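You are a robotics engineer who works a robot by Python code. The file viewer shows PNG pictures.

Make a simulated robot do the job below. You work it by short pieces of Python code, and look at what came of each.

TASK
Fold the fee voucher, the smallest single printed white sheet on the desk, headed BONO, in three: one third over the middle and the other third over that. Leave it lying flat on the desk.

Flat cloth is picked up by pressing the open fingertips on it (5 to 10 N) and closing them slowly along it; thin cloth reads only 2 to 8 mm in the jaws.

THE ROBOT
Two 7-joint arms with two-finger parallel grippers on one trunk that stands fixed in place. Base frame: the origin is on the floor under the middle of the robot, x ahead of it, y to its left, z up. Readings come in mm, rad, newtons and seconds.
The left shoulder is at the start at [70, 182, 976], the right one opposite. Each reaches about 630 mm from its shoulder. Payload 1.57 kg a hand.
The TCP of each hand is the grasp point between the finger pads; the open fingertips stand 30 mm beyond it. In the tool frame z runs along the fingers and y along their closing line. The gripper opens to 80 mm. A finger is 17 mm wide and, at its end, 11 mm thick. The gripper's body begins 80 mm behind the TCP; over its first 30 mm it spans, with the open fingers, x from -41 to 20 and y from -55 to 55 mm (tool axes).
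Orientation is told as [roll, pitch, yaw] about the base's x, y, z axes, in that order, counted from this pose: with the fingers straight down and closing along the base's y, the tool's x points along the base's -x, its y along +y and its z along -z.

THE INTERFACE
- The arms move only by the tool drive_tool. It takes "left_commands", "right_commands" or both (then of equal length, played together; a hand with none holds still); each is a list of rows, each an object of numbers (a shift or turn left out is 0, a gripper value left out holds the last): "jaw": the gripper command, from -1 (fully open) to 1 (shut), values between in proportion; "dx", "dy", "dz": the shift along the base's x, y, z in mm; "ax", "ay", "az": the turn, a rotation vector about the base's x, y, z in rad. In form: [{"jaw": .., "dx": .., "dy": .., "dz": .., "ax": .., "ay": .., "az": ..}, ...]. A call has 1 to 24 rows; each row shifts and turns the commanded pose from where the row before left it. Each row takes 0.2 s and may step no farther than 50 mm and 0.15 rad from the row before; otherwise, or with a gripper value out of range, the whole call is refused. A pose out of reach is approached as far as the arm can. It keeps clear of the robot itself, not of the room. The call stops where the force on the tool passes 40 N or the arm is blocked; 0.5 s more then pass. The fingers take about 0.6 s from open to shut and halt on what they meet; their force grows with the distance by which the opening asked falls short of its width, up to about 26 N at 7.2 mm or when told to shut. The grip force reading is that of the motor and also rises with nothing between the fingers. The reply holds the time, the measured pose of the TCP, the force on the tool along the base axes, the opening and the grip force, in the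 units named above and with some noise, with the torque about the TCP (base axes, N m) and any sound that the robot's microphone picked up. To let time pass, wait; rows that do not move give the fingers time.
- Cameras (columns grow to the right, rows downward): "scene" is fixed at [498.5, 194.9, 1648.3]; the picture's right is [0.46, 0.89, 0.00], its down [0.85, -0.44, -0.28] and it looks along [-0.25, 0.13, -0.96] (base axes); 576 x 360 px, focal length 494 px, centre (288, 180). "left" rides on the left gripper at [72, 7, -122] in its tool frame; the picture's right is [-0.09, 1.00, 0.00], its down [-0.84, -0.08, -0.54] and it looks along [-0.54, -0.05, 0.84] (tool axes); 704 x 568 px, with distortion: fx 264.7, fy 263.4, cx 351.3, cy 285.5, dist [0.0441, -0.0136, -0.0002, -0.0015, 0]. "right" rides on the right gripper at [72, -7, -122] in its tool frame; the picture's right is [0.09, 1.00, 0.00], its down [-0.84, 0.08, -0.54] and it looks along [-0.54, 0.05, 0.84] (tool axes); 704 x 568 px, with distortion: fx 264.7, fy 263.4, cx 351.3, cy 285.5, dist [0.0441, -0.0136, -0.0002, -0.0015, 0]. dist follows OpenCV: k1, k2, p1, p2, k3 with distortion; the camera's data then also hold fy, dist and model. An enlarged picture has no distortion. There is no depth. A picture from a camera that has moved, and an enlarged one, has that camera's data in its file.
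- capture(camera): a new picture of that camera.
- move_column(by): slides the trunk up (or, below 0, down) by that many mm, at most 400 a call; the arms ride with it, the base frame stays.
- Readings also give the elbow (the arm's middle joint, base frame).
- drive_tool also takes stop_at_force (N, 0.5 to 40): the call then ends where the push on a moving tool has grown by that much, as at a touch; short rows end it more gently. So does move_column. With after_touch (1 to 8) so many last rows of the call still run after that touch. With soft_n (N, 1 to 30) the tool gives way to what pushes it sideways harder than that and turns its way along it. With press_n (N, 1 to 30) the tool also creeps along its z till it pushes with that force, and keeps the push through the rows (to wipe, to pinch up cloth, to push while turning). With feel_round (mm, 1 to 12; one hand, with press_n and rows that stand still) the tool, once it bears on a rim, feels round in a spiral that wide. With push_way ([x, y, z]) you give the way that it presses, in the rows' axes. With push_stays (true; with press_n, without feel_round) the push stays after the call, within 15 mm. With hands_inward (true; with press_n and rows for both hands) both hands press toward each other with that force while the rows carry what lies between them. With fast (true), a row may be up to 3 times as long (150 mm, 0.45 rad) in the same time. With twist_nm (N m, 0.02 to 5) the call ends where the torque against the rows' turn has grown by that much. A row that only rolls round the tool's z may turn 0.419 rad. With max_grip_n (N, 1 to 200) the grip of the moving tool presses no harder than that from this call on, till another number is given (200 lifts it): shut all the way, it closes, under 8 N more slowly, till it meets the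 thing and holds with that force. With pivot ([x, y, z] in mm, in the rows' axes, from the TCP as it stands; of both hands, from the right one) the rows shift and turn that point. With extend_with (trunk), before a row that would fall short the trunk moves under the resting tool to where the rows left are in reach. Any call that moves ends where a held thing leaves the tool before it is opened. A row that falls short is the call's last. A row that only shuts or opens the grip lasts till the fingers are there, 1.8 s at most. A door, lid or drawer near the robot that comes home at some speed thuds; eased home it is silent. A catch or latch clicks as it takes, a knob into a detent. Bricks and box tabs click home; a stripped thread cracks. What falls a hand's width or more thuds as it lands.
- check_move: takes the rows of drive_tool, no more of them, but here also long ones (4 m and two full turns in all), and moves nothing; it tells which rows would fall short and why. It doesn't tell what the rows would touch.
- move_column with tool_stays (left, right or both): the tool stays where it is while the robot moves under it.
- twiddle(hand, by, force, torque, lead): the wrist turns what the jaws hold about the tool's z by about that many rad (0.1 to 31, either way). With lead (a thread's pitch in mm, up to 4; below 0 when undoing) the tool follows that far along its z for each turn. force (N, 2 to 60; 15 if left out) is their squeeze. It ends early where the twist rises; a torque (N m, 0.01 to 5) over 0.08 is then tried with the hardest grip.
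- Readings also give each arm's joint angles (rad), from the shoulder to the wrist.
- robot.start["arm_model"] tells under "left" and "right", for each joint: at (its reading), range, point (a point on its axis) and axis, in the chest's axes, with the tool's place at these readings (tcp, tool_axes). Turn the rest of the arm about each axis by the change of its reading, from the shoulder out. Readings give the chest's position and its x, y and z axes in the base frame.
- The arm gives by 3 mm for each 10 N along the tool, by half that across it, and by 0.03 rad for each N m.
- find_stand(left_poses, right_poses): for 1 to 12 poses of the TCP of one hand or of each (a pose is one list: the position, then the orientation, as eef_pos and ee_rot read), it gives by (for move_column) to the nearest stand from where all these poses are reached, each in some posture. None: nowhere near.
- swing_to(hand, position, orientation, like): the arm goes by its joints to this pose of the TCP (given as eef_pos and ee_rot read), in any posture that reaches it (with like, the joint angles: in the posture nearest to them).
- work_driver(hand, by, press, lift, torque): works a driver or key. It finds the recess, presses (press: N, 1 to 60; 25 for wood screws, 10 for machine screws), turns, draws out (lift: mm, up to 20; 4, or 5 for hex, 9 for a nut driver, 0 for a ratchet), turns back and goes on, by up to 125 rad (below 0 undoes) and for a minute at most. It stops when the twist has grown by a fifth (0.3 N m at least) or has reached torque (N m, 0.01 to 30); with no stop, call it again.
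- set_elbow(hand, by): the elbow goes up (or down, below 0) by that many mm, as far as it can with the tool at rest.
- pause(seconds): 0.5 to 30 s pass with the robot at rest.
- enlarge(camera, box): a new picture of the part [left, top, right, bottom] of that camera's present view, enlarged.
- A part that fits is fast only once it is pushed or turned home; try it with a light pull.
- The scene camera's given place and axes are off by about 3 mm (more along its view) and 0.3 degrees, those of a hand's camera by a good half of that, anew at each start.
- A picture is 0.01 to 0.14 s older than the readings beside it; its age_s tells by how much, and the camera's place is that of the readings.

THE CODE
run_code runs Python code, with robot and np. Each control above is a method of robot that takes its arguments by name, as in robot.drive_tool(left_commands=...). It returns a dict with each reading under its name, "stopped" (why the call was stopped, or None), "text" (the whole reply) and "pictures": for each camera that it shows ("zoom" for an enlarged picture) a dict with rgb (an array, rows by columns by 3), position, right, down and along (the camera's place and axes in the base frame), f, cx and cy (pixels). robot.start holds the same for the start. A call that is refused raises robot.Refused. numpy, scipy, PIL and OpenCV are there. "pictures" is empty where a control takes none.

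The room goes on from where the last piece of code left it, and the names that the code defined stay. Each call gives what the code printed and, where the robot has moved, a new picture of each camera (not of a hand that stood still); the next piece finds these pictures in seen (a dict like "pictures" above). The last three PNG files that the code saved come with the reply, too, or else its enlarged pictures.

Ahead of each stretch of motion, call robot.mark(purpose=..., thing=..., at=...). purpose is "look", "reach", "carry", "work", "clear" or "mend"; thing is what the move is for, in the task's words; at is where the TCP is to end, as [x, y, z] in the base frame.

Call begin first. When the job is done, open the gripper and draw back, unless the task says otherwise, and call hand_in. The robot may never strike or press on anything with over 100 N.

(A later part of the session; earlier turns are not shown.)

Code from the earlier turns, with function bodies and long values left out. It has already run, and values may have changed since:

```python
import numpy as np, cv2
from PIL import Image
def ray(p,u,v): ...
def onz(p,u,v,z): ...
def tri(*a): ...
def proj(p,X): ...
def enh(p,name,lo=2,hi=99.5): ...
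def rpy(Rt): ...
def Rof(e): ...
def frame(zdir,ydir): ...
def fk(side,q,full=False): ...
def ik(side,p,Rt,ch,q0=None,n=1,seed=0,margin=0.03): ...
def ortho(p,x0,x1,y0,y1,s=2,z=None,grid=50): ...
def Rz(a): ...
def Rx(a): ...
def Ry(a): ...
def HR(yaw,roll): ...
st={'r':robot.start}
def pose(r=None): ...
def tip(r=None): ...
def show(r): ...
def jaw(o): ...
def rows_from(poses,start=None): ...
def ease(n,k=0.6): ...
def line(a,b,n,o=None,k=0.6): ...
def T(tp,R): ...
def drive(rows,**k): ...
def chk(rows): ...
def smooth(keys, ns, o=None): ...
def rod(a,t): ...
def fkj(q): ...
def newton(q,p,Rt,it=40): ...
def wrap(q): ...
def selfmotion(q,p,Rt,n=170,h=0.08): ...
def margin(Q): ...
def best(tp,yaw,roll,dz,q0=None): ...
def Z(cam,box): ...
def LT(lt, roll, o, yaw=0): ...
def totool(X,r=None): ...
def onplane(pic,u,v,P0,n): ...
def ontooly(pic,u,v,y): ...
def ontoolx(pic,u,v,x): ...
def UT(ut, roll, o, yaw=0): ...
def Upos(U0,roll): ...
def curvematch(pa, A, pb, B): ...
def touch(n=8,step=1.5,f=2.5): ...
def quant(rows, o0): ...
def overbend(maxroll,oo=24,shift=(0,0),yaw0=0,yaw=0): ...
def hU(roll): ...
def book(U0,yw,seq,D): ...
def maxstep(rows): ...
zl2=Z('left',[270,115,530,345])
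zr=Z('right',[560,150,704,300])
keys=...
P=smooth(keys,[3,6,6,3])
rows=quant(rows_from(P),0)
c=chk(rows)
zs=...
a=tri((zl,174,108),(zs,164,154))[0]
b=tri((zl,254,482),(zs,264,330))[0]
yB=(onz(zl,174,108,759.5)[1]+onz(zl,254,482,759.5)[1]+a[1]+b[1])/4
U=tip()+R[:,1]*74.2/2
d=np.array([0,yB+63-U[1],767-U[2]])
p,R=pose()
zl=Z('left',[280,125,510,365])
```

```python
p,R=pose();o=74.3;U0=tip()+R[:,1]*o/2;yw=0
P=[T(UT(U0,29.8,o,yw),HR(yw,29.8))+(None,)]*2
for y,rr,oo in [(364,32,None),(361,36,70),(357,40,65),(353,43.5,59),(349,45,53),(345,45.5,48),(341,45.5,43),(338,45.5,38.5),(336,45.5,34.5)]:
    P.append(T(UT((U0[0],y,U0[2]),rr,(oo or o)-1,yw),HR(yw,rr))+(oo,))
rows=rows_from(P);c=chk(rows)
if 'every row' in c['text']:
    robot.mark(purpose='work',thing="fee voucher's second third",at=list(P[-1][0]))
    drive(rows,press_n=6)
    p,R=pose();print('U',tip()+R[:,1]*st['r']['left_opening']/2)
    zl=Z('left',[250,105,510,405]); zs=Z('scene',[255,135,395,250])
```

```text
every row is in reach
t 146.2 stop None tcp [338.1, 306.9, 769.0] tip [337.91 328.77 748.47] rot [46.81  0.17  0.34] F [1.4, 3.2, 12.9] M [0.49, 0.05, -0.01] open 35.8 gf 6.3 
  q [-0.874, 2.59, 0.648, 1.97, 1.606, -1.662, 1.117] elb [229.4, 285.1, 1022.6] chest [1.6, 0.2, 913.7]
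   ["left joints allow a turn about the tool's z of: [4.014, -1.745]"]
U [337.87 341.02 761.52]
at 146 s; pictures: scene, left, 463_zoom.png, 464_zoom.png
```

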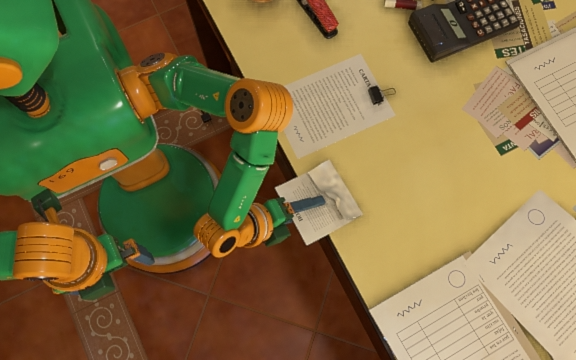

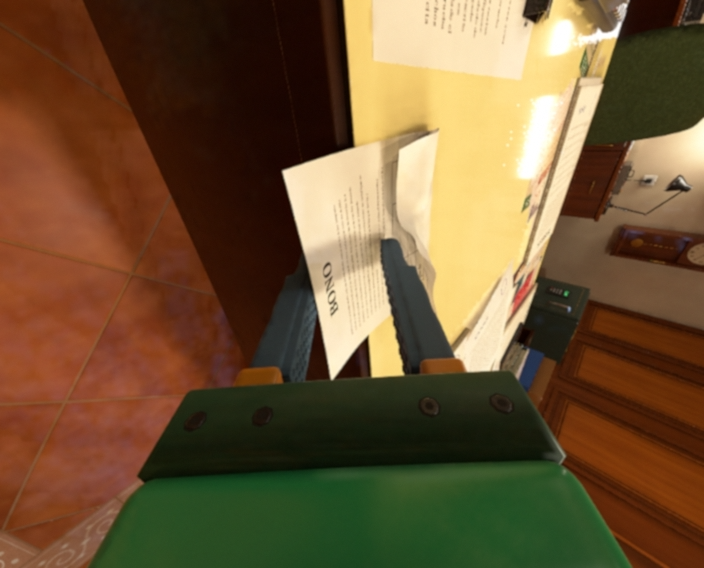

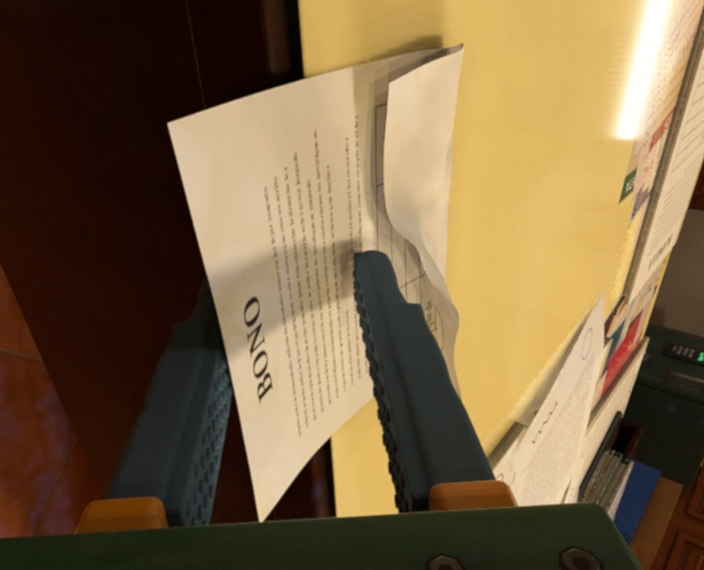

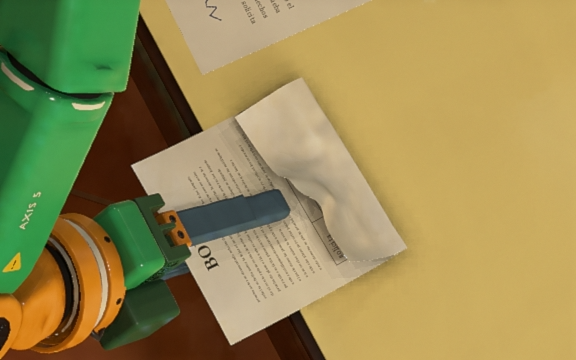

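```python
for a,b in [((167,123),(131,165)),((259,522),(232,345))]:
    X=tri((zl,*a),(zs,*b));print(X,totool(X[0]),ontooly(zl,*a,-17.9))
for uv in [(167,123),(230,97),(300,77),(360,63)]: print(onplane(zl,*uv,np.array([277.,0,0]),np.array([1.,0,0])))
for uv in [(259,522),(290,482),(330,437),(370,398)]: print(onplane(zl,*uv,np.array([397.,0,0]),np.array([1.,0,0])))
print(onz(zs,302,77,765),onz(zs,407,248,762))
```

```text
(array([279.01, 279.29, 769.56]), [np.float64(1.2138951857069382), np.float64(1.213895185707024)]) [ 59.26 -18.38 -20.13] [ 59.03 -17.9  -25.14]
(array([399.16, 283.14, 766.89]), [np.float64(0.6168127029466114), np.float64(0.6168127029466242)]) [-60.93 -17.91 -16.27] [-58.61 -17.9  -18.59]
[277.   267.05 787.37]
[277.   288.9  775.81]
[277.   315.38 768.84]
[277.   340.86 766.13]
[397.   281.51 768.4 ]
[397.   299.27 764.76]
[397.   324.09 761.4 ]
[397.   351.1  759.63]
[274.66 396.83 765.  ] [394.65 401.85 762.  ]
at 146 s; pictures: none, as the robot has not moved
```

```python
p,R=pose();o=35.8;U0=tip()+R[:,1]*o/2;yw=0.5
P=[]
for y,rr,oo in [(340,44.5,None),(337,43,31),(333.5,41,26),(331,39.5,21),(329,38,16.5),(328.5,37,12),(328.5,35,8),(328.5,33,4.3),(328.5,32,0),(328.5,32,0)]:
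    P.append(T(UT((U0[0],y,U0[2]+0.3),rr,max((oo if oo is not None else o)-1,1.4),yw),HR(yw,rr))+(oo,))
rows=rows_from(P);c=chk(rows)
if 'every row' in c['text']:
    robot.mark(purpose='work',thing="fee voucher's second third",at=list(P[-1][0]))
    drive(rows,press_n=5)
    p,R=pose();print('U',tip()+R[:,1]*st['r']['left_opening']/2)
    zl=Z('left',[250,105,510,405]); zs=Z('scene',[255,135,395,250])
```

```text
every row is in reach
t 148.4 stop None tcp [338.4, 310.6, 784.5] tip [338.38 325.92 758.71] rot [30.71 -0.23  0.46] F [-1.5, -4.3, 5.6] M [0.01, -0.03, -0.02] open 1.6 gf 22.9 
  q [-0.71, 2.344, 0.686, 1.948, 1.688, -1.62, 0.867] elb [187.5, 327.2, 1025.8] chest [1.6, 0.0, 913.6]
   ["left joints allow a turn about the tool's z of: [3.84, -2.094]"]
U [338.37 326.61 759.12]
at 148 s; pictures: scene, left, 468_zoom.png, 469_zoom.png
```

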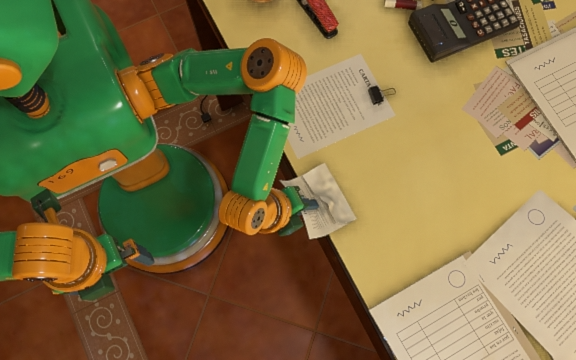

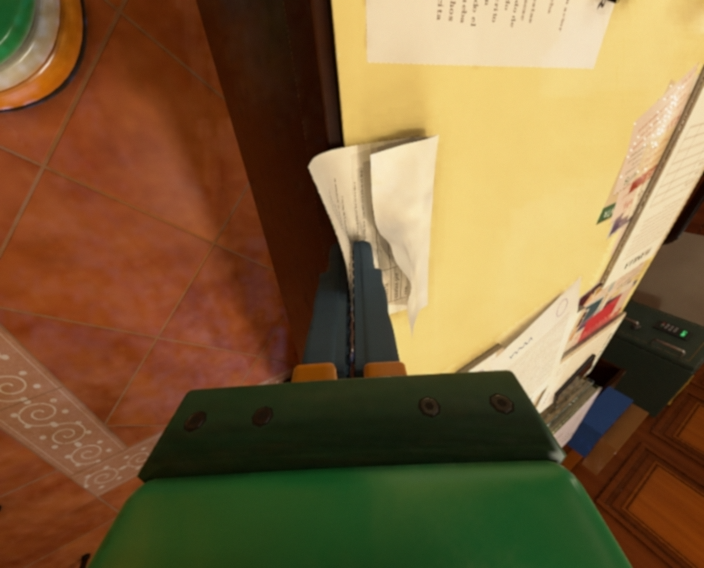

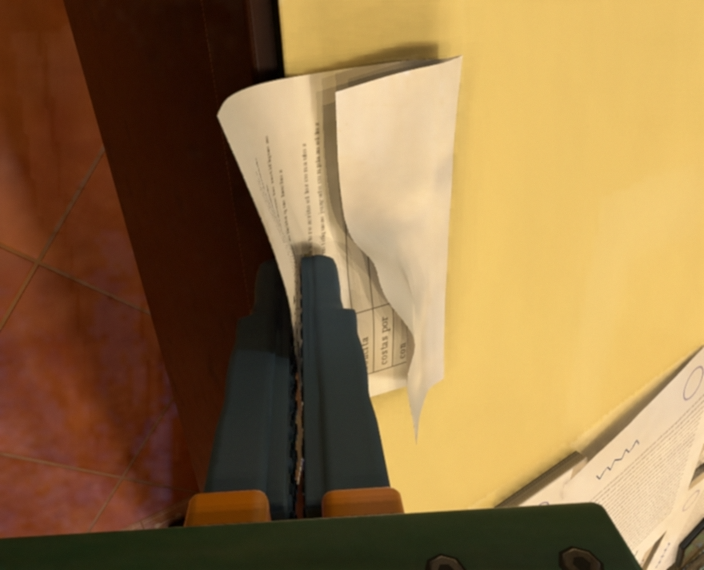

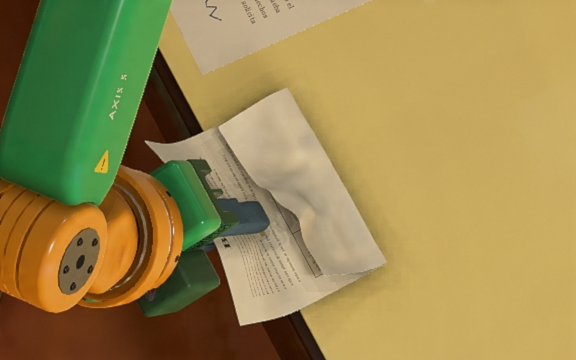

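```python
keys=[(tip(),0.5,30.7,0),((338.4,327.5,763),0.5,23,0),((338,333,762.5),0.5,4,0),((338,337,763.8),0.5,-18,0)]
P=[x[:2] for x in smooth(keys,[2,3,4])]
robot.mark(purpose='work',thing="fee voucher's second third",at=list(P[-1][0]))
drive(rows_from(P))
zl=Z('left',[270,115,500,365]); zs=Z('scene',[255,135,395,250]); zr=Z('right',[580,150,704,300])
```

```text
t 150.5 stop None tcp [337.5, 347.7, 793.5] tip [337.59 338.38 764.99] rot [-18.11  -0.06   0.4 ] F [-0.3, -1.2, 5.3] M [0.03, 0.0, 0.02] open 1.5 gf 23.0 
  q [-0.679, 1.902, 0.737, 1.309, 2.128, -1.667, 0.003] elb [135.5, 383.3, 969.5] chest [0.3, 1.1, 913.6]
   ["left joints allow a turn about the tool's z of: [2.967, -3.316]"]
at 151 s; pictures: scene, left, 472_zoom.png, 473_zoom.png, 474_zoom.png
```

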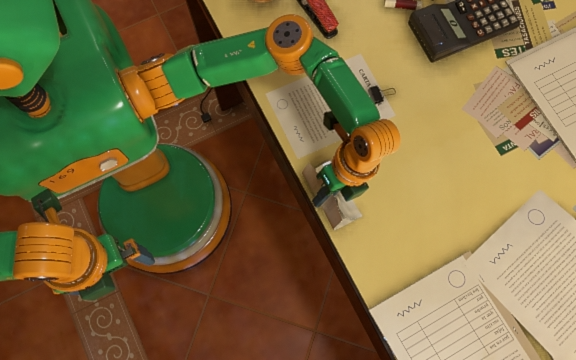

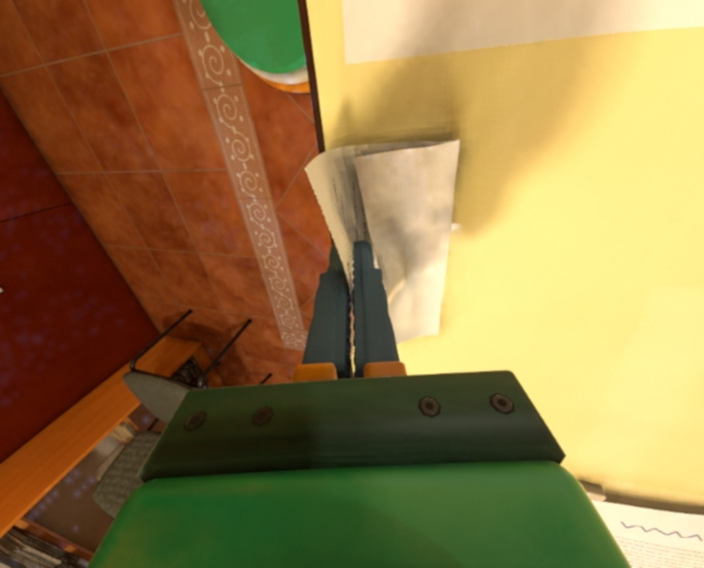

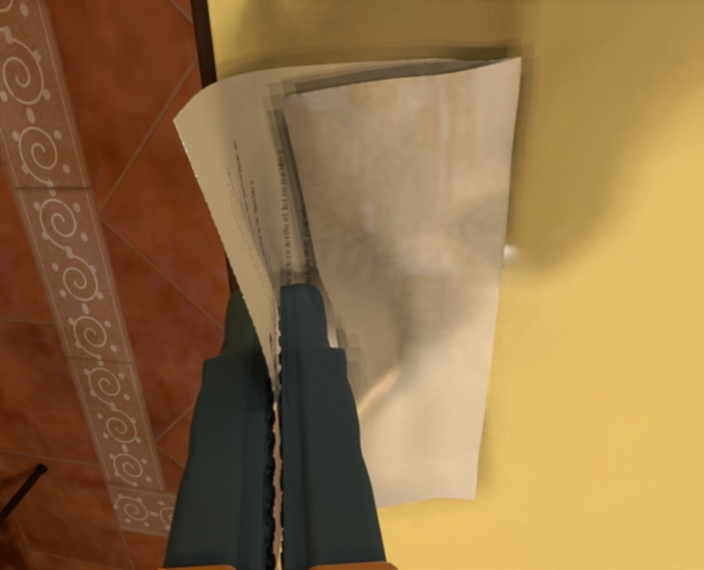

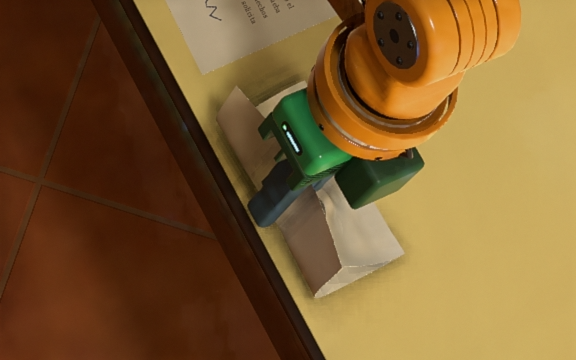

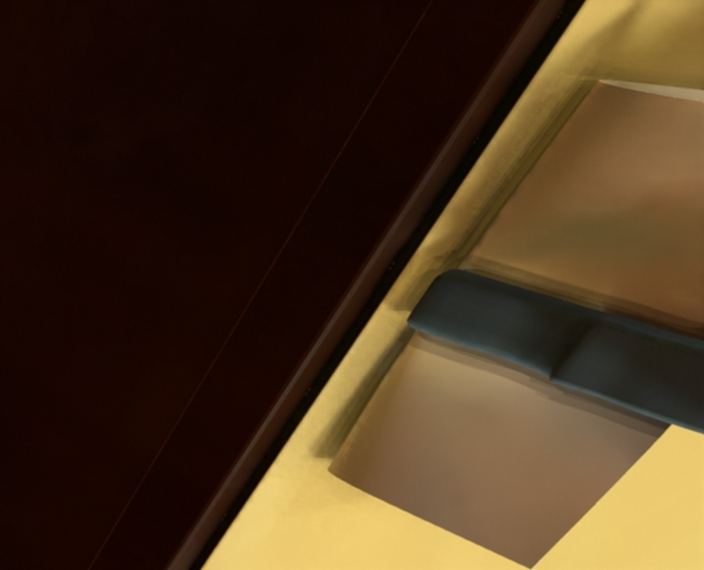

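```python
p,R=pose();U0=tip()+R[:,1]*0.75
P=[T(UT((U0[0],y,z),rr,oo,0.4),HR(0.4,rr))+(oo,) for y,z,rr,oo in [(338.5,764.8,-15,9),(338.5,764,-10,21),(338.5,763,-4,35),(338.5,763.5,3,50),(338.5,768,7,64),(338.5,785,7,76)]]
keys=[(P[-1][0]+30*P[-1][1][:,2],0.4,7,76),(UT((341,343,809),5,80),0,5,80),(UT((353,370,812),0,80),0,0,80),(UT((360,380,800),-3,80),0,-3,80)]
P+=smooth(keys,[2,2,2]);rows=quant(rows_from(P),1.5);print(maxstep(rows));c=chk(rows)
if 'every row' in c['text']:
    robot.mark(purpose='reach',thing="fee voucher's first flap, to hold it down",at=list(P[-1][0]))
    drive(rows)
    p,R=pose();print('U',tip()+R[:,1]*st['r']['left_opening']/2)
    zl=Z('left',[270,75,500,325]); zs=Z('scene',[255,135,395,250]); zr=Z('right',[580,150,704,300])
```

```text
(np.float64(0.12217304763960307), np.float64(17.446531803637207))
every row is in reach
t 153.6 stop None tcp [359.8, 343.2, 828.7] tip [359.59 341.61 798.74] rot [-3.04  0.4  -0.11] F [0.8, -0.5, -0.5] M [0.0, 0.05, 0.01] open 80.1 gf 0.1 
  q [-0.658, 2.121, 0.777, 1.321, 2.028, -1.705, 0.152] elb [160.3, 359.0, 1005.4] chest [2.0, 1.5, 913.6]
   ["left joints allow a turn about the tool's z of: [3.142, -3.142]"]
U [359.65 381.6  796.62]
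at 154 s; pictures: scene, left, 478_zoom.png, 479_zoom.png, 480_zoom.png
```

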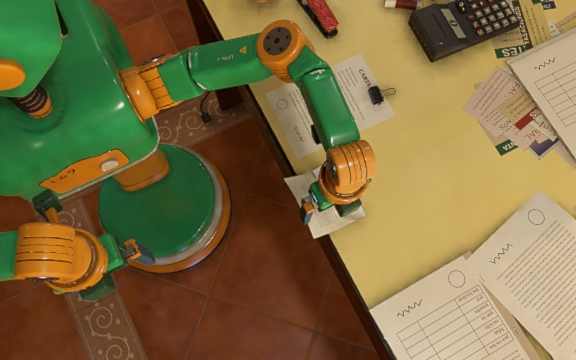

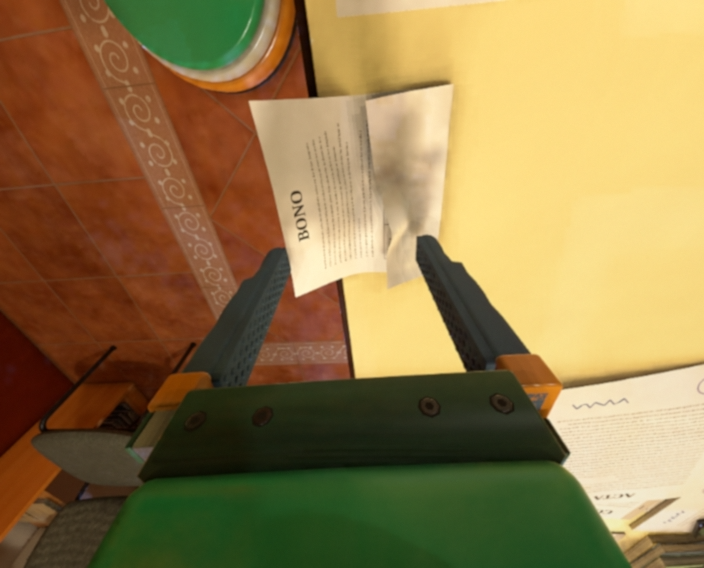

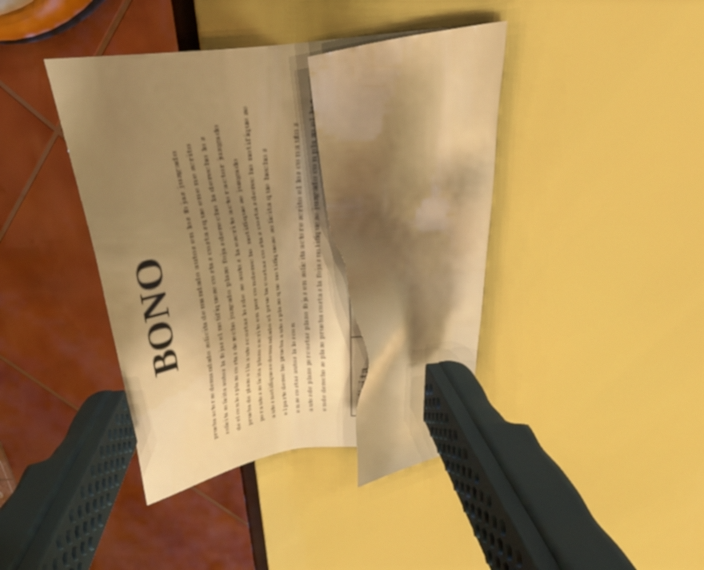

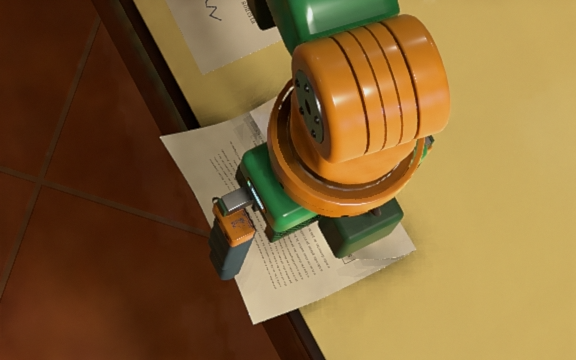

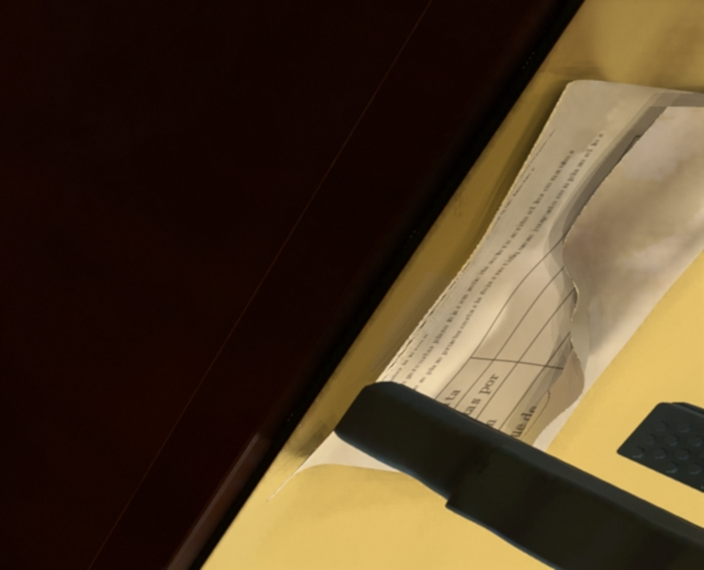

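```python
print('B -x',tri((zl,44,59),(zs,158,136)));print('B +x',tri((zl,147,505),(zs,253,325),(zr,268,500)))
print('A corner +x',tri((zl,359,487),(zs,357,257)));print('A fold +x',onz(zs,416,249,762),'A fold -x',onz(zl,506,21,766),onz(zl,478,340,762))
print('A corner -x',tri((zl,308,56),(zr,668,107)))
for uv in [(44,59),(130,55),(200,49),(260,45),(300,42)]: print(onplane(zl,*uv,np.array([278.,0,0]),np.array([1.,0,0])))
for uv in [(147,505),(200,485),(255,463),(290,450),(320,447),(355,446)]: print(onplane(zl,*uv,np.array([398.,0,0]),np.array([1.,0,0])))
p,R=pose();print('L',tip()-R[:,1]*40)
```

```text
B -x (array([278.23, 299.22, 797.5 ]), [np.float64(1.393413342351021), np.float64(1.3934133423510593)])
B +x (array([397.5 , 296.58, 793.91]), [np.float64(0.23953495377154727), np.float64(0.21462632822972025), np.float64(0.21712572370969285)])
A corner +x (array([390.92, 364.55, 799.45]), [np.float64(0.9463397163480249), np.float64(0.9463397163480346)])
A fold +x [397.57 406.23 762.  ] A fold -x [280.78 402.95 766.  ] [362.02 403.97 762.  ]
A corner -x (array([282.67, 355.33, 772.03]), [np.float64(0.7385074230640364), np.float64(0.7385074230638984)])
[278.   291.33 774.08]
[278.   307.42 752.95]
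[278.   325.24 743.98]
[278.   341.19 730.59]
[278.   352.9  722.45]
[398.   296.17 792.76]
[398.   311.91 782.48]
[398.   329.45 770.15]
[398.   341.43 762.45]
[398.   352.13 761.5 ]
[398.   364.48 762.18]
L [359.52 301.67 800.86]
at 154 s; pictures: none, as the robot has not moved
```

```python
keys=[(tip(),0,-3,80),(UT((361,372,803),0,80),0,0,80),(UT((362,371,790),6,80),0,6,80),(UT((362,370,769),9,80),0,9,80)]
P=[x[:2] for x in smooth(keys,[2,2,2])]
robot.mark(purpose='work',thing="fee voucher's first flap, to hold it down",at=list(P[-1][0]-[0,0,7]))
drive(rows_from(P));touch(7,f=3)
p,R=pose();print('U',tip()+R[:,1]*st['r']['left_opening']/2)
zl=Z('left',[250,55,510,345]); zs=Z('scene',[255,135,395,250]); zr=Z('right',[580,150,704,300])
```

```text
t 155.2 stop None tcp [363.0, 324.6, 792.5] tip [363.03 329.35 762.88] rot [ 9.11 -0.06  0.  ] F [0.3, 0.2, 0.1] M [0.0, 0.0, 0.02] open 80.1 gf 0.0 
  q [-0.677, 2.171, 0.709, 1.62, 1.878, -1.555, 0.429] elb [166.3, 353.8, 1007.3] chest [2.2, 1.3, 913.6]
   ["left joints allow a turn about the tool's z of: [3.491, -2.793]"]
t 157.2 stop stopped in row 7 (left hand): the force on the tool changed by as much as was asked; the commanded pose now lies on the row's line, as far along as the tool got tcp [362.1, 324.9, 784.7] tip [362.12 329.65 755.08] rot [ 9.11 -0.06  0.11] F [0.0, -0.6, 2.0] M [0.1, 0.0, 0.01] open 80.1 gf 0.2 
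  q [-0.695, 2.166, 0.698, 1.634, 1.864, -1.527, 0.44] elb [168.2, 354.9, 1002.7] chest [1.8, 1.1, 913.6]
   ["left joints allow a turn about the tool's z of: [3.491, -2.793]", "stopped in row 7 (left hand): the force on the tool changed by as much as was asked; the commanded pose now lies on the row's line, as far along as the tool got"]
U [362.03 369.19 761.42]
at 157 s; pictures: scene, left, 484_zoom.png, 485_zoom.png, 486_zoom.png
```

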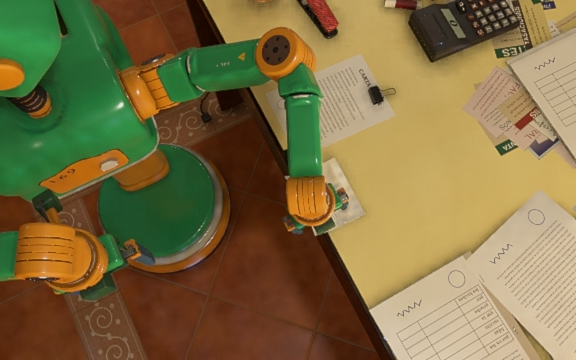

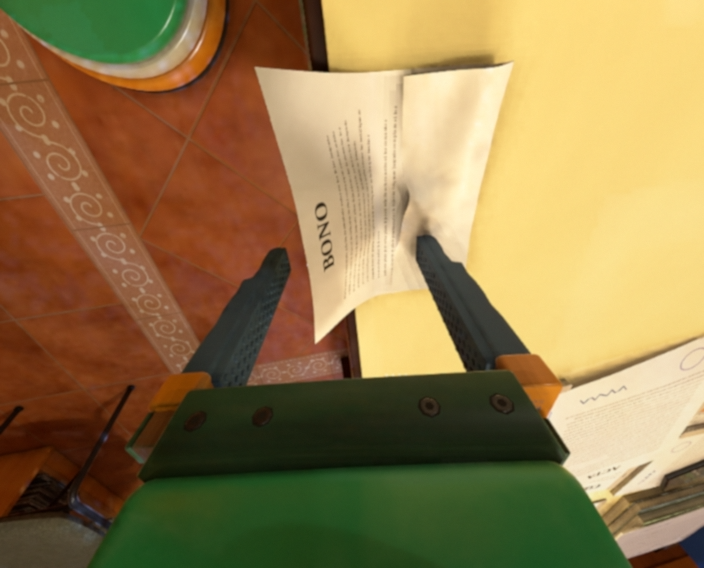

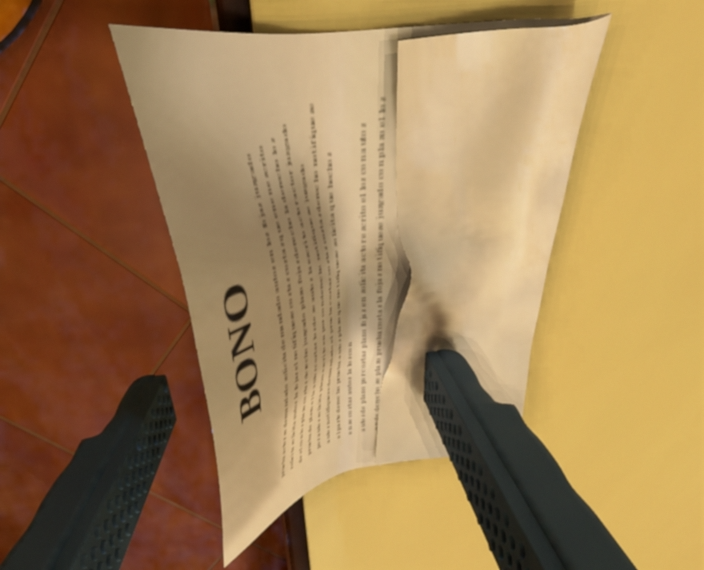

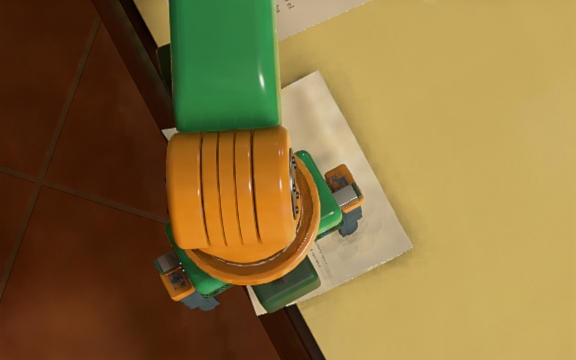

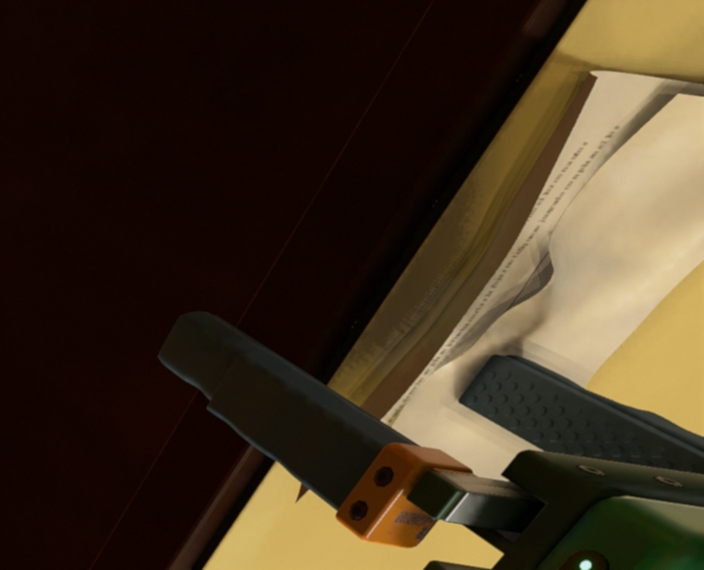

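```python
def book2(U0,yw,seq,D,zc,bias=0):
    P=[];n=len(seq)
    for i,(d,h) in enumerate(seq):
        rr=0
        for k in range(6): rr=-np.degrees(np.arctan2(h-hU(rr),D-d))
        oo=np.hypot(h-hU(rr),D-d)
        P.append(T(UT((U0[0],U0[1],zc+hU(rr)+bias*min(1,(i+1)/3)),rr,oo,yw),HR(yw,rr))+(oo,))
    return P
p,R=pose();U0=tip()+R[:,1]*40
P=[(p,R,None)]*2+book2(U0,0,[(-49,-11),(-42,-9),(-35,-5),(-28,0),(-22,3),(-16,5.5),(-10,8),(-5,10),(0,11.5),(4,12)],24.2,U0[2],bias=-0.7)
rows=quant(rows_from(P),80);print(maxstep(rows));c=chk(rows)
if 'every row' in c['text']:
    robot.mark(purpose='work',thing="fee voucher's second third",at=list(P[-1][0]))
    drive(rows,press_n=6)
    p,R=pose();print('U',tip()+R[:,1]*st['r']['left_opening']/2)
    zl=Z('left',[250,55,510,345]); zs=Z('scene',[255,135,395,250]); zr=Z('right',[580,150,704,300])
```

```text
(np.float64(0.08425948694370375), np.float64(6.564422089204859))
every row is in reach
t 160.2 stop None tcp [361.9, 365.9, 795.9] tip [362.1  355.05 767.93] rot [-21.2  -0.4   0. ] F [0.0, -3.4, 13.5] M [0.03, -0.01, 0.01] open 20.0 gf 0.0 
  q [-0.918, 2.077, 0.798, 0.88, 2.278, -1.719, -0.258] elb [173.2, 363.5, 970.9] chest [-0.4, -0.7, 913.8]
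   ["left joints allow a turn about the tool's z of: [2.793, -3.491]"]
U [362.12 364.37 764.31]
at 160 s; pictures: scene, left, 490_zoom.png, 491_zoom.png, 492_zoom.png
```

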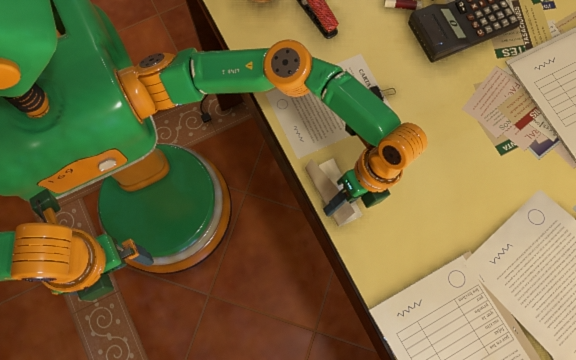

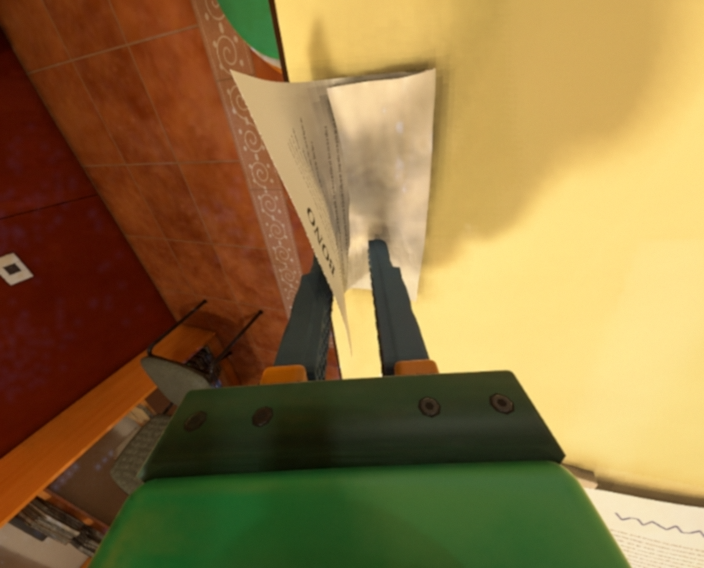

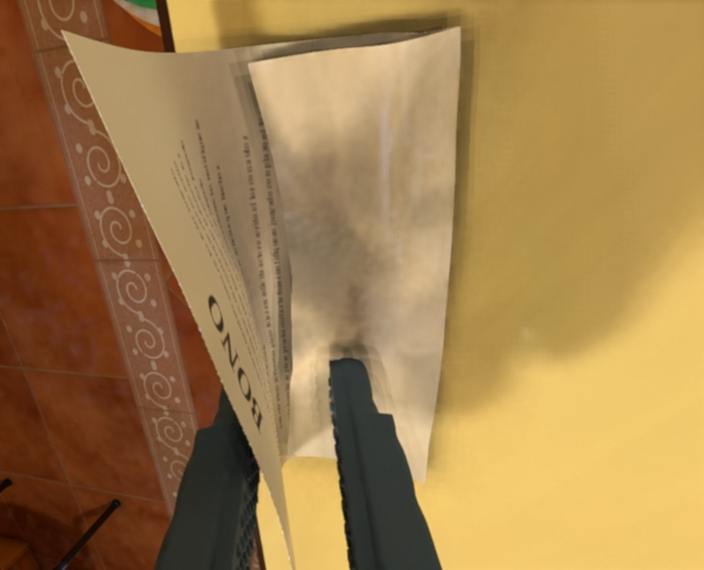

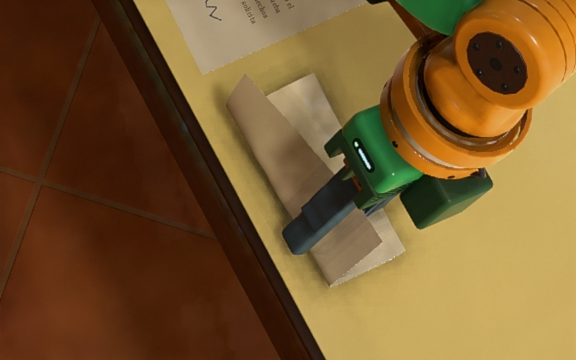

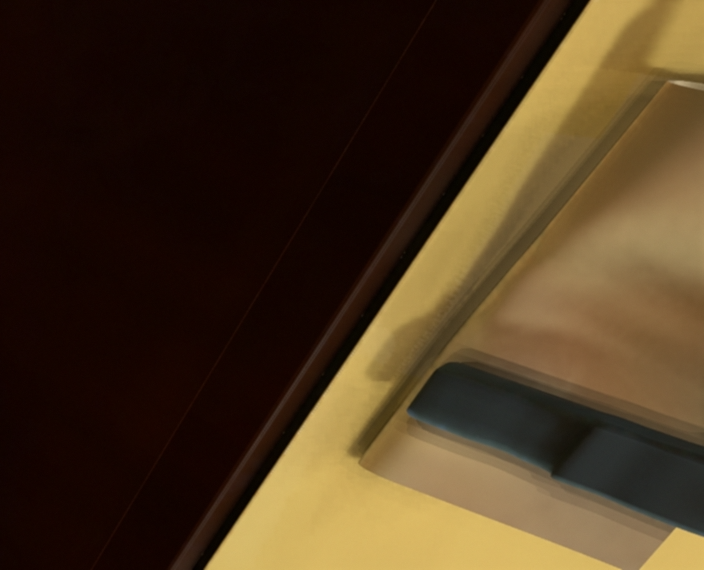

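```python
F1=tri((zs,330,287),(zr,359,462))[0];Af=tri((zs,405,252),(zl,426,483))[0];Bc=tri((zs,383,241),(seen['left'],353,355))[0]
F2=tri((zs,226,106),(zr,668,82))[0];Bc2=tri((zs,246,73),(zl,62,31))[0];Af2=tri((zs,313,73),(zl,460,27))[0]
print('+x fold',F1,'A fold',Af,'B corner',Bc,np.linalg.norm(Bc-F1),np.linalg.norm(Af-F1))
print('-x fold',F2,'A fold',Af2,'B corner',Bc2,np.linalg.norm(Bc2-F2),np.linalg.norm(Af2-F2))
print('A corner +x',onz(zl,288,456,763),'A corner -x',onz(zl,249,64,768))
z5=Z('scene',[320,180,375,220]);z2=Z('left',[310,235,400,335])
```

```text
+x fold [394.39 350.31 765.02] A fold [396.33 397.29 766.83] B corner [392.33 375.68 824.37] 64.57311183549974 47.0477607359483
-x fold [273.43 345.43 776.51] A fold [280.02 400.   781.74] B corner [277.28 354.2  834.04] 58.32243229999248 55.206813138911286
A corner +x [395.44 345.98 763.  ] A corner -x [280.21 350.68 768.  ]
at 160 s; pictures: 494_zoom.png, 495_zoom.png
```

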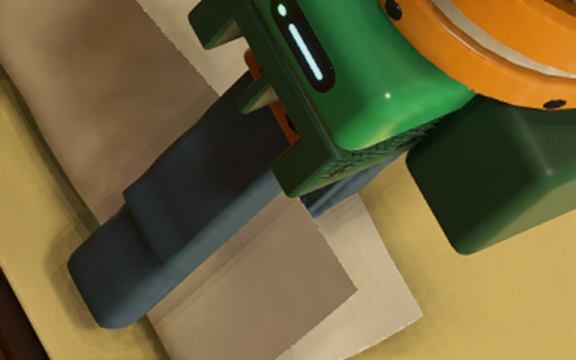

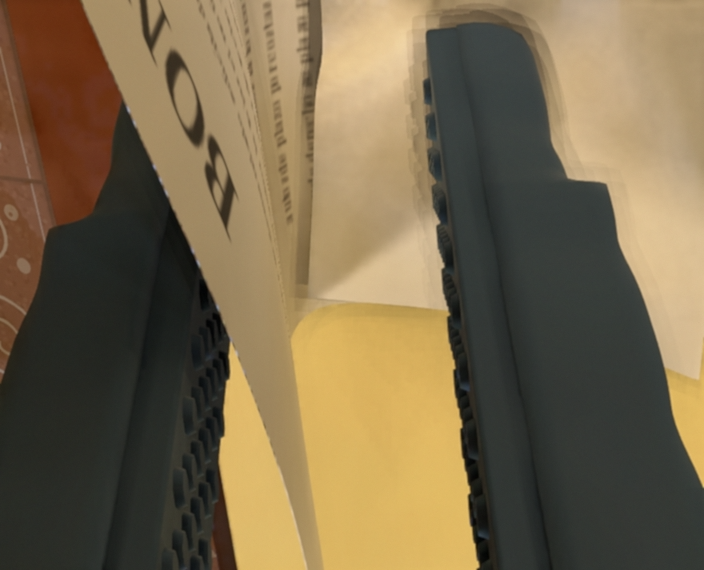

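```python
p,R=pose();U0=tip()+R[:,1]*10
P=[T(UT((362,y,z),rr,oo),HR(0,rr))+(oo,) for y,z,rr,oo in [(365,764.3,-18,28),(365,763.5,-12,40),(365.5,763,-6,52),(367,770,-4,58),(372,783,-4,62),(381,796,-4,66),(385,799,-4,70),(382,785,-4,70),(378,769,-4,70)]]
rows=quant(rows_from(P),20);print(maxstep(rows));c=chk(rows)
if 'every row' in c['text']:
    robot.mark(purpose='work',thing="fee voucher's first flap, to hold it down",at=list(P[-1][0]-[0,0,7]))
    drive(rows);touch(7,f=3)
    p,R=pose();print('U',tip()+R[:,1]*st['r']['left_opening']/2)
    zl=Z('left',[250,55,510,345]); zs=Z('scene',[255,135,395,250]); zr=Z('right',[580,150,704,300])
```

```text
(np.float64(0.10471975511965982), np.float64(16.492422502470642))
every row is in reach
t 162.4 stop None tcp [363.1, 348.7, 795.7] tip [362.93 346.75 765.76] rot [-3.72  0.34  0.17] F [0.4, -0.4, 0.3] M [-0.01, -0.01, -0.01] open 70.1 gf 0.1 
  q [-0.7, 2.084, 0.707, 1.356, 2.025, -1.592, 0.129] elb [161.8, 364.9, 994.1] chest [3.3, 1.2, 913.3]
   ["left joints allow a turn about the tool's z of: [3.142, -3.142]"]
t 163.8 stop stopped in row 4 (left hand): the force on the tool changed by as much as was asked; the commanded pose now lies on the row's line, as far along as the tool got tcp [363.5, 347.8, 794.8] tip [363.39 345.91 764.86] rot [-3.61  0.23  0.17] F [0.8, 1.3, 1.8] M [0.08, 0.01, -0.01] open 70.1 gf 0.6 
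  q [-0.705, 2.082, 0.703, 1.358, 2.023, -1.583, 0.129] elb [161.8, 364.9, 994.1] chest [2.9, 1.0, 913.3]
   ["left joints allow a turn about the tool's z of: [3.142, -3.142]", "stopped in row 4 (left hand): the force on the tool changed by as much as was asked; the commanded pose now lies on the row's line, as far along as the tool got"]
U [363.27 380.89 762.65]
at 164 s; pictures: scene, left, 499_zoom.png, 500_zoom.png, 501_zoom.png
```

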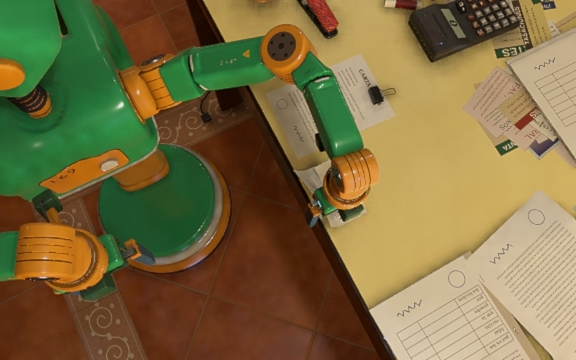

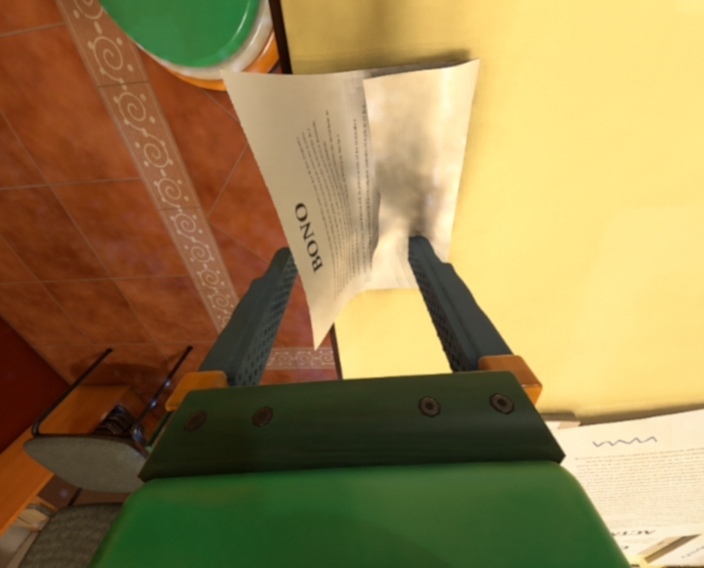

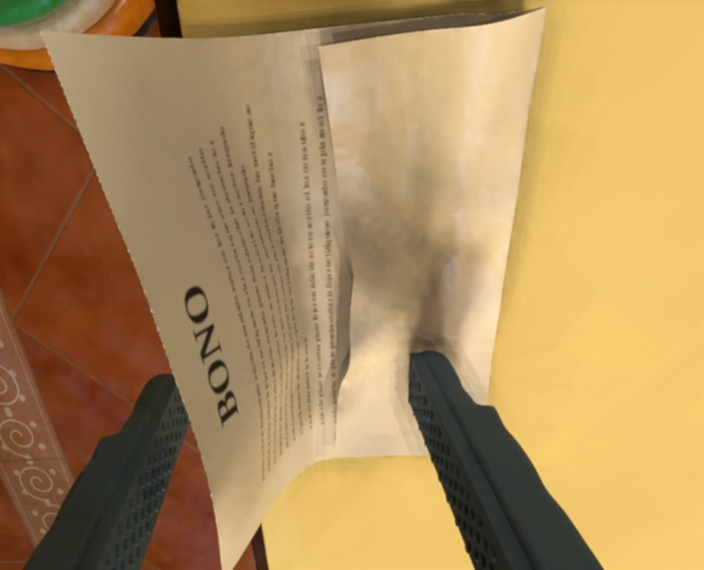

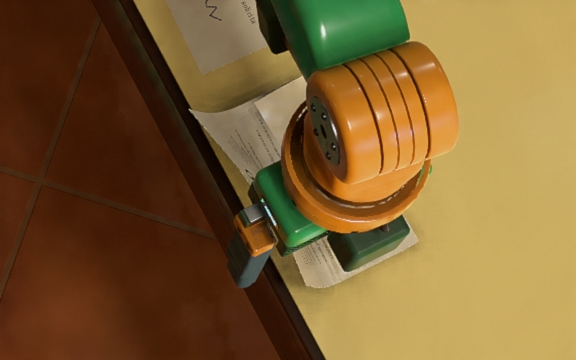

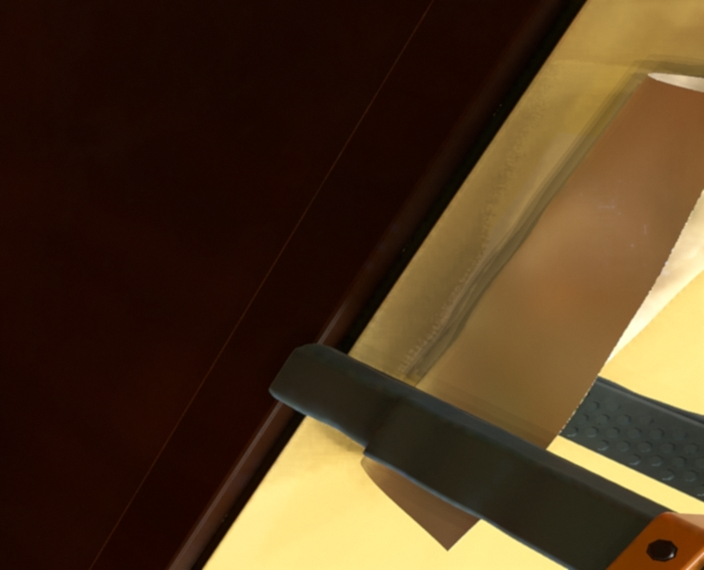

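```python
Lp=seen['left']
print('A fold +x',onz(zs,419,242,763),'A fold',onz(zl,490,390,763),onz(zl,510,230,765),tri((zl,545,8),(seen['scene'],0,0))[0] if 0 else '')
print('A edge',onz(zl,336,445,764),onz(zl,321,46,768))
print('B +x corner',tri((Lp,315,350),(zr,447,550)),'B -x corner',tri((zl,42,32),(zs,190,109)))
for uv in [(224,570),(262,522),(295,479),(312,463),(330,458),(380,456)]: print(onplane(zl,*uv,np.array([397.,0,0]),np.array([1.,0,0])))
p,R=pose();print('L',tip()-R[:,1]*35)
```

```text
A fold +x [394.85 409.62 763.  ] A fold [370.66 406.75 763.  ] [323.31 406.39 765.  ] 
A edge [388.02 357.91 764.  ] [280.68 359.73 768.  ]
B +x corner (array([393.96, 328.84, 820.41]), [np.float64(1.2551127268059334), np.float64(1.2551127268062527)]) B -x corner (array([278.14, 319.4 , 819.06]), [np.float64(1.329634260239907), np.float64(1.3296342602400142)])
[397.   326.71 812.33]
[397.   334.91 792.36]
[397.   343.6  770.36]
[397.   349.01 761.01]
[397.   355.33 758.23]
[397.   372.99 758.15]
L [363.5  310.98 767.06]
at 164 s; pictures: none, as the robot has not moved
```

```python
p,R=pose();U0=tip()+R[:,1]*35
P=[(p,R,None)]*2+book2(U0,0.2,[(-31,6),(-24,7),(-17,9),(-10,11),(-4,13),(2,14.5),(7,14.5),(11.5,13),(15,11)],32,U0[2]-0.7,bias=-0.3)
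rows=quant(rows_from(P),70);print(maxstep(rows),[round(x[2],1) for x in P[2:]],[round(np.degrees(rpy(x[1])[0]),1) for x in P]);c=chk(rows)
if 'every row' in c['text']:
    robot.mark(purpose='work',thing="fee voucher's second third",at=list(P[-1][0]))
    drive(rows,press_n=6)
    p,R=pose();print('U',tip()+R[:,1]*st['r']['left_opening']/2,'L',tip()-R[:,1]*st['r']['left_opening']/2)
    zl=Z('left',[250,55,510,345]); zs=Z('scene',[275,145,395,240]); zr=Z('right',[580,150,704,300])
```

```text
(np.float64(0.07197566818909995), np.float64(5.2580557344649375)) [np.float64(63.2), np.float64(56.3), np.float64(49.6), np.float64(42.9), np.float64(37.4), np.float64(31.9), np.float64(27.0), np.float64(22.3), np.float64(18.4)] [np.float64(-3.6), np.float64(-3.6), np.float64(-4.6), np.float64(-6.0), np.float64(-8.6), np.float64(-11.8), np.float64(-15.6), np.float64(-19.7), np.float64(-22.3), np.float64(-22.7), np.float64(-21.3)]
every row is in reach
t 166.4 stop None tcp [362.7, 381.2, 795.6] tip [362.76 370.04 767.75] rot [-21.83  -0.11   0.  ] F [0.5, -3.2, 11.3] M [-0.02, -0.01, -0.03] open 16.5 gf 0.1 
  q [-0.99, 2.129, 0.787, 0.693, 2.323, -1.777, -0.379] elb [186.2, 359.0, 967.8] chest [0.7, 0.9, 912.5]
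   ["left joints allow a turn about the tool's z of: [2.618, -3.491]"]
U [362.76 377.7  764.68] L [362.75 362.39 770.82]
at 166 s; pictures: scene, left, 505_zoom.png, 506_zoom.png, 507_zoom.png
```

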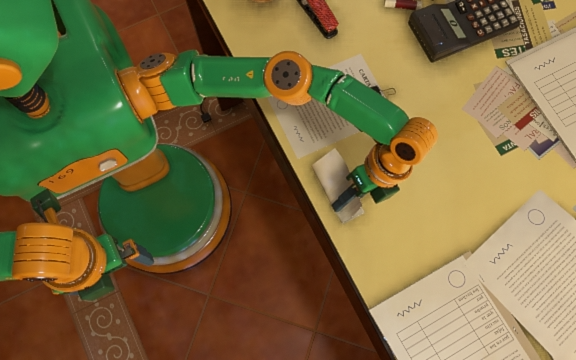

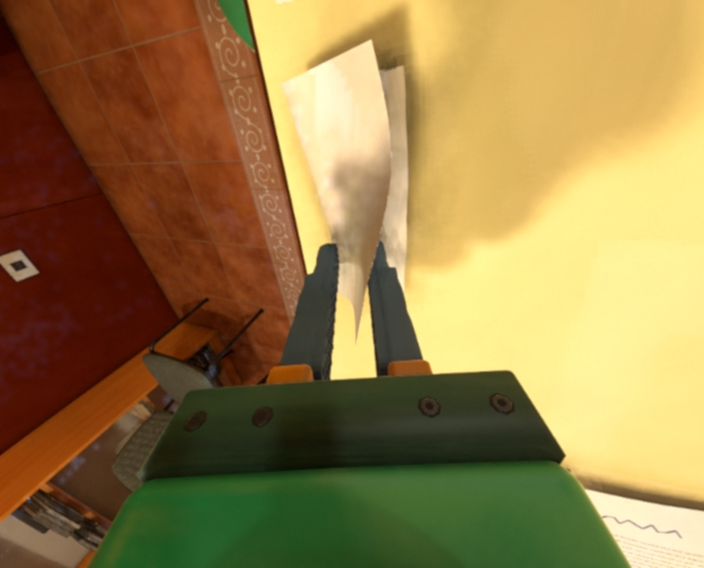

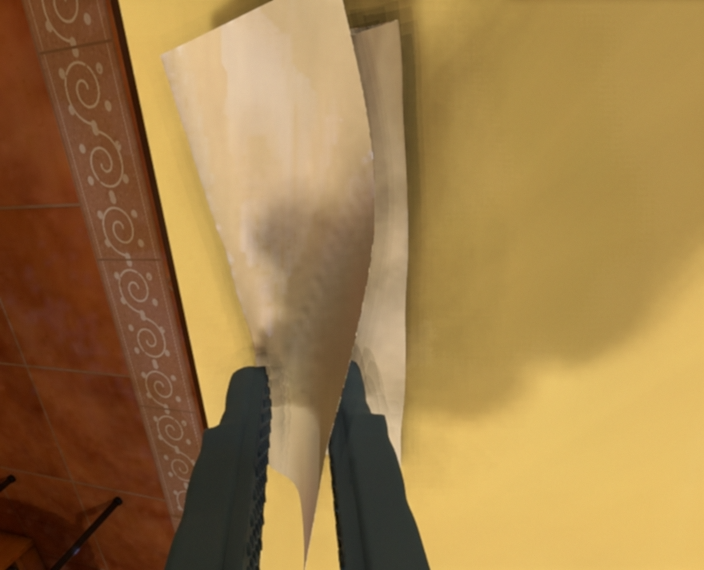

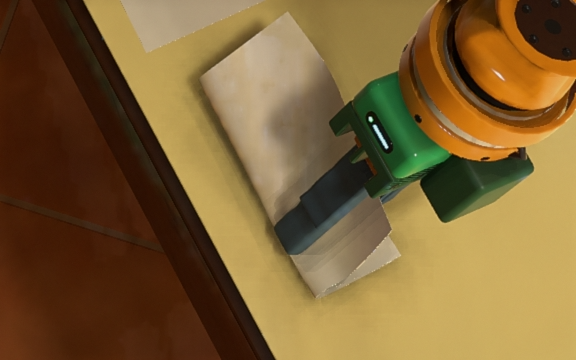

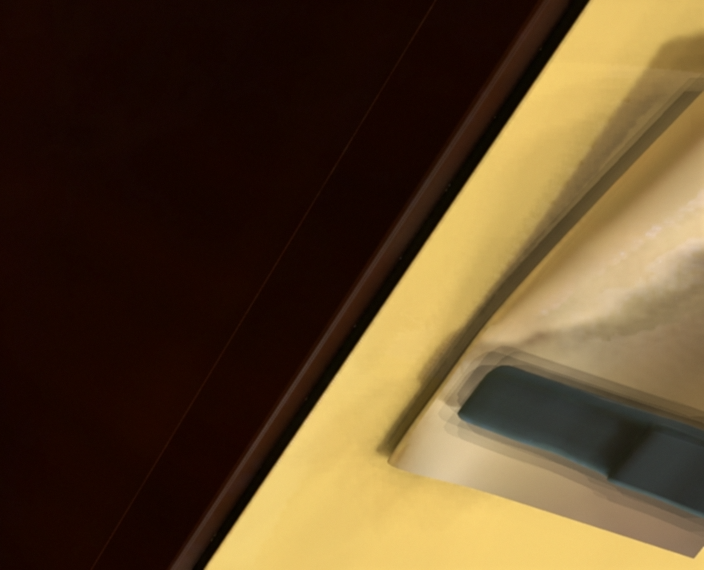

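```python
Lp=seen['left']
F1=tri((zs,317,297),(zr,389,461))[0];Af=onz(zs,400,255,764);Bc=tri((zs,392,229),(zr,693,557),(Lp,356,345))[0]
F2=tri((zs,200,77),(zl,162,54))[0];Bc2=tri((zs,289,12),(Lp,372,39))[0];Af2=onz(zl,398,19,772)
print('+x fold',F1,'A fold',Af,'B corner',Bc,np.linalg.norm(Bc-F1),np.linalg.norm(Af-F1))
print('-x fold',F2,'A fold',Af2,'B corner',Bc2,np.linalg.norm(Bc2-F2),np.linalg.norm(Af2-F2))
print('A fold by fingers',onz(zl,403,400,764),onz(zl,407,250,767))
z5=Z('scene',[325,190,375,232]);z4=Z('right',[665,245,704,300])
```

```text
+x fold [393.55 359.39 766.04] A fold [393.08 405.65 764.  ] B corner [387.72 393.17 822.78] 66.28716309600325 46.31335374482752
-x fold [276.87 357.19 789.56] A fold [276.53 402.79 772.  ] B corner [274.34 404.32 816.57] 54.38294033498629 48.866294873410055
A fold by fingers [366.83 403.67 764.  ] [322.29 404.55 767.  ]
at 166 s; pictures: 509_zoom.png, 510_zoom.png
```

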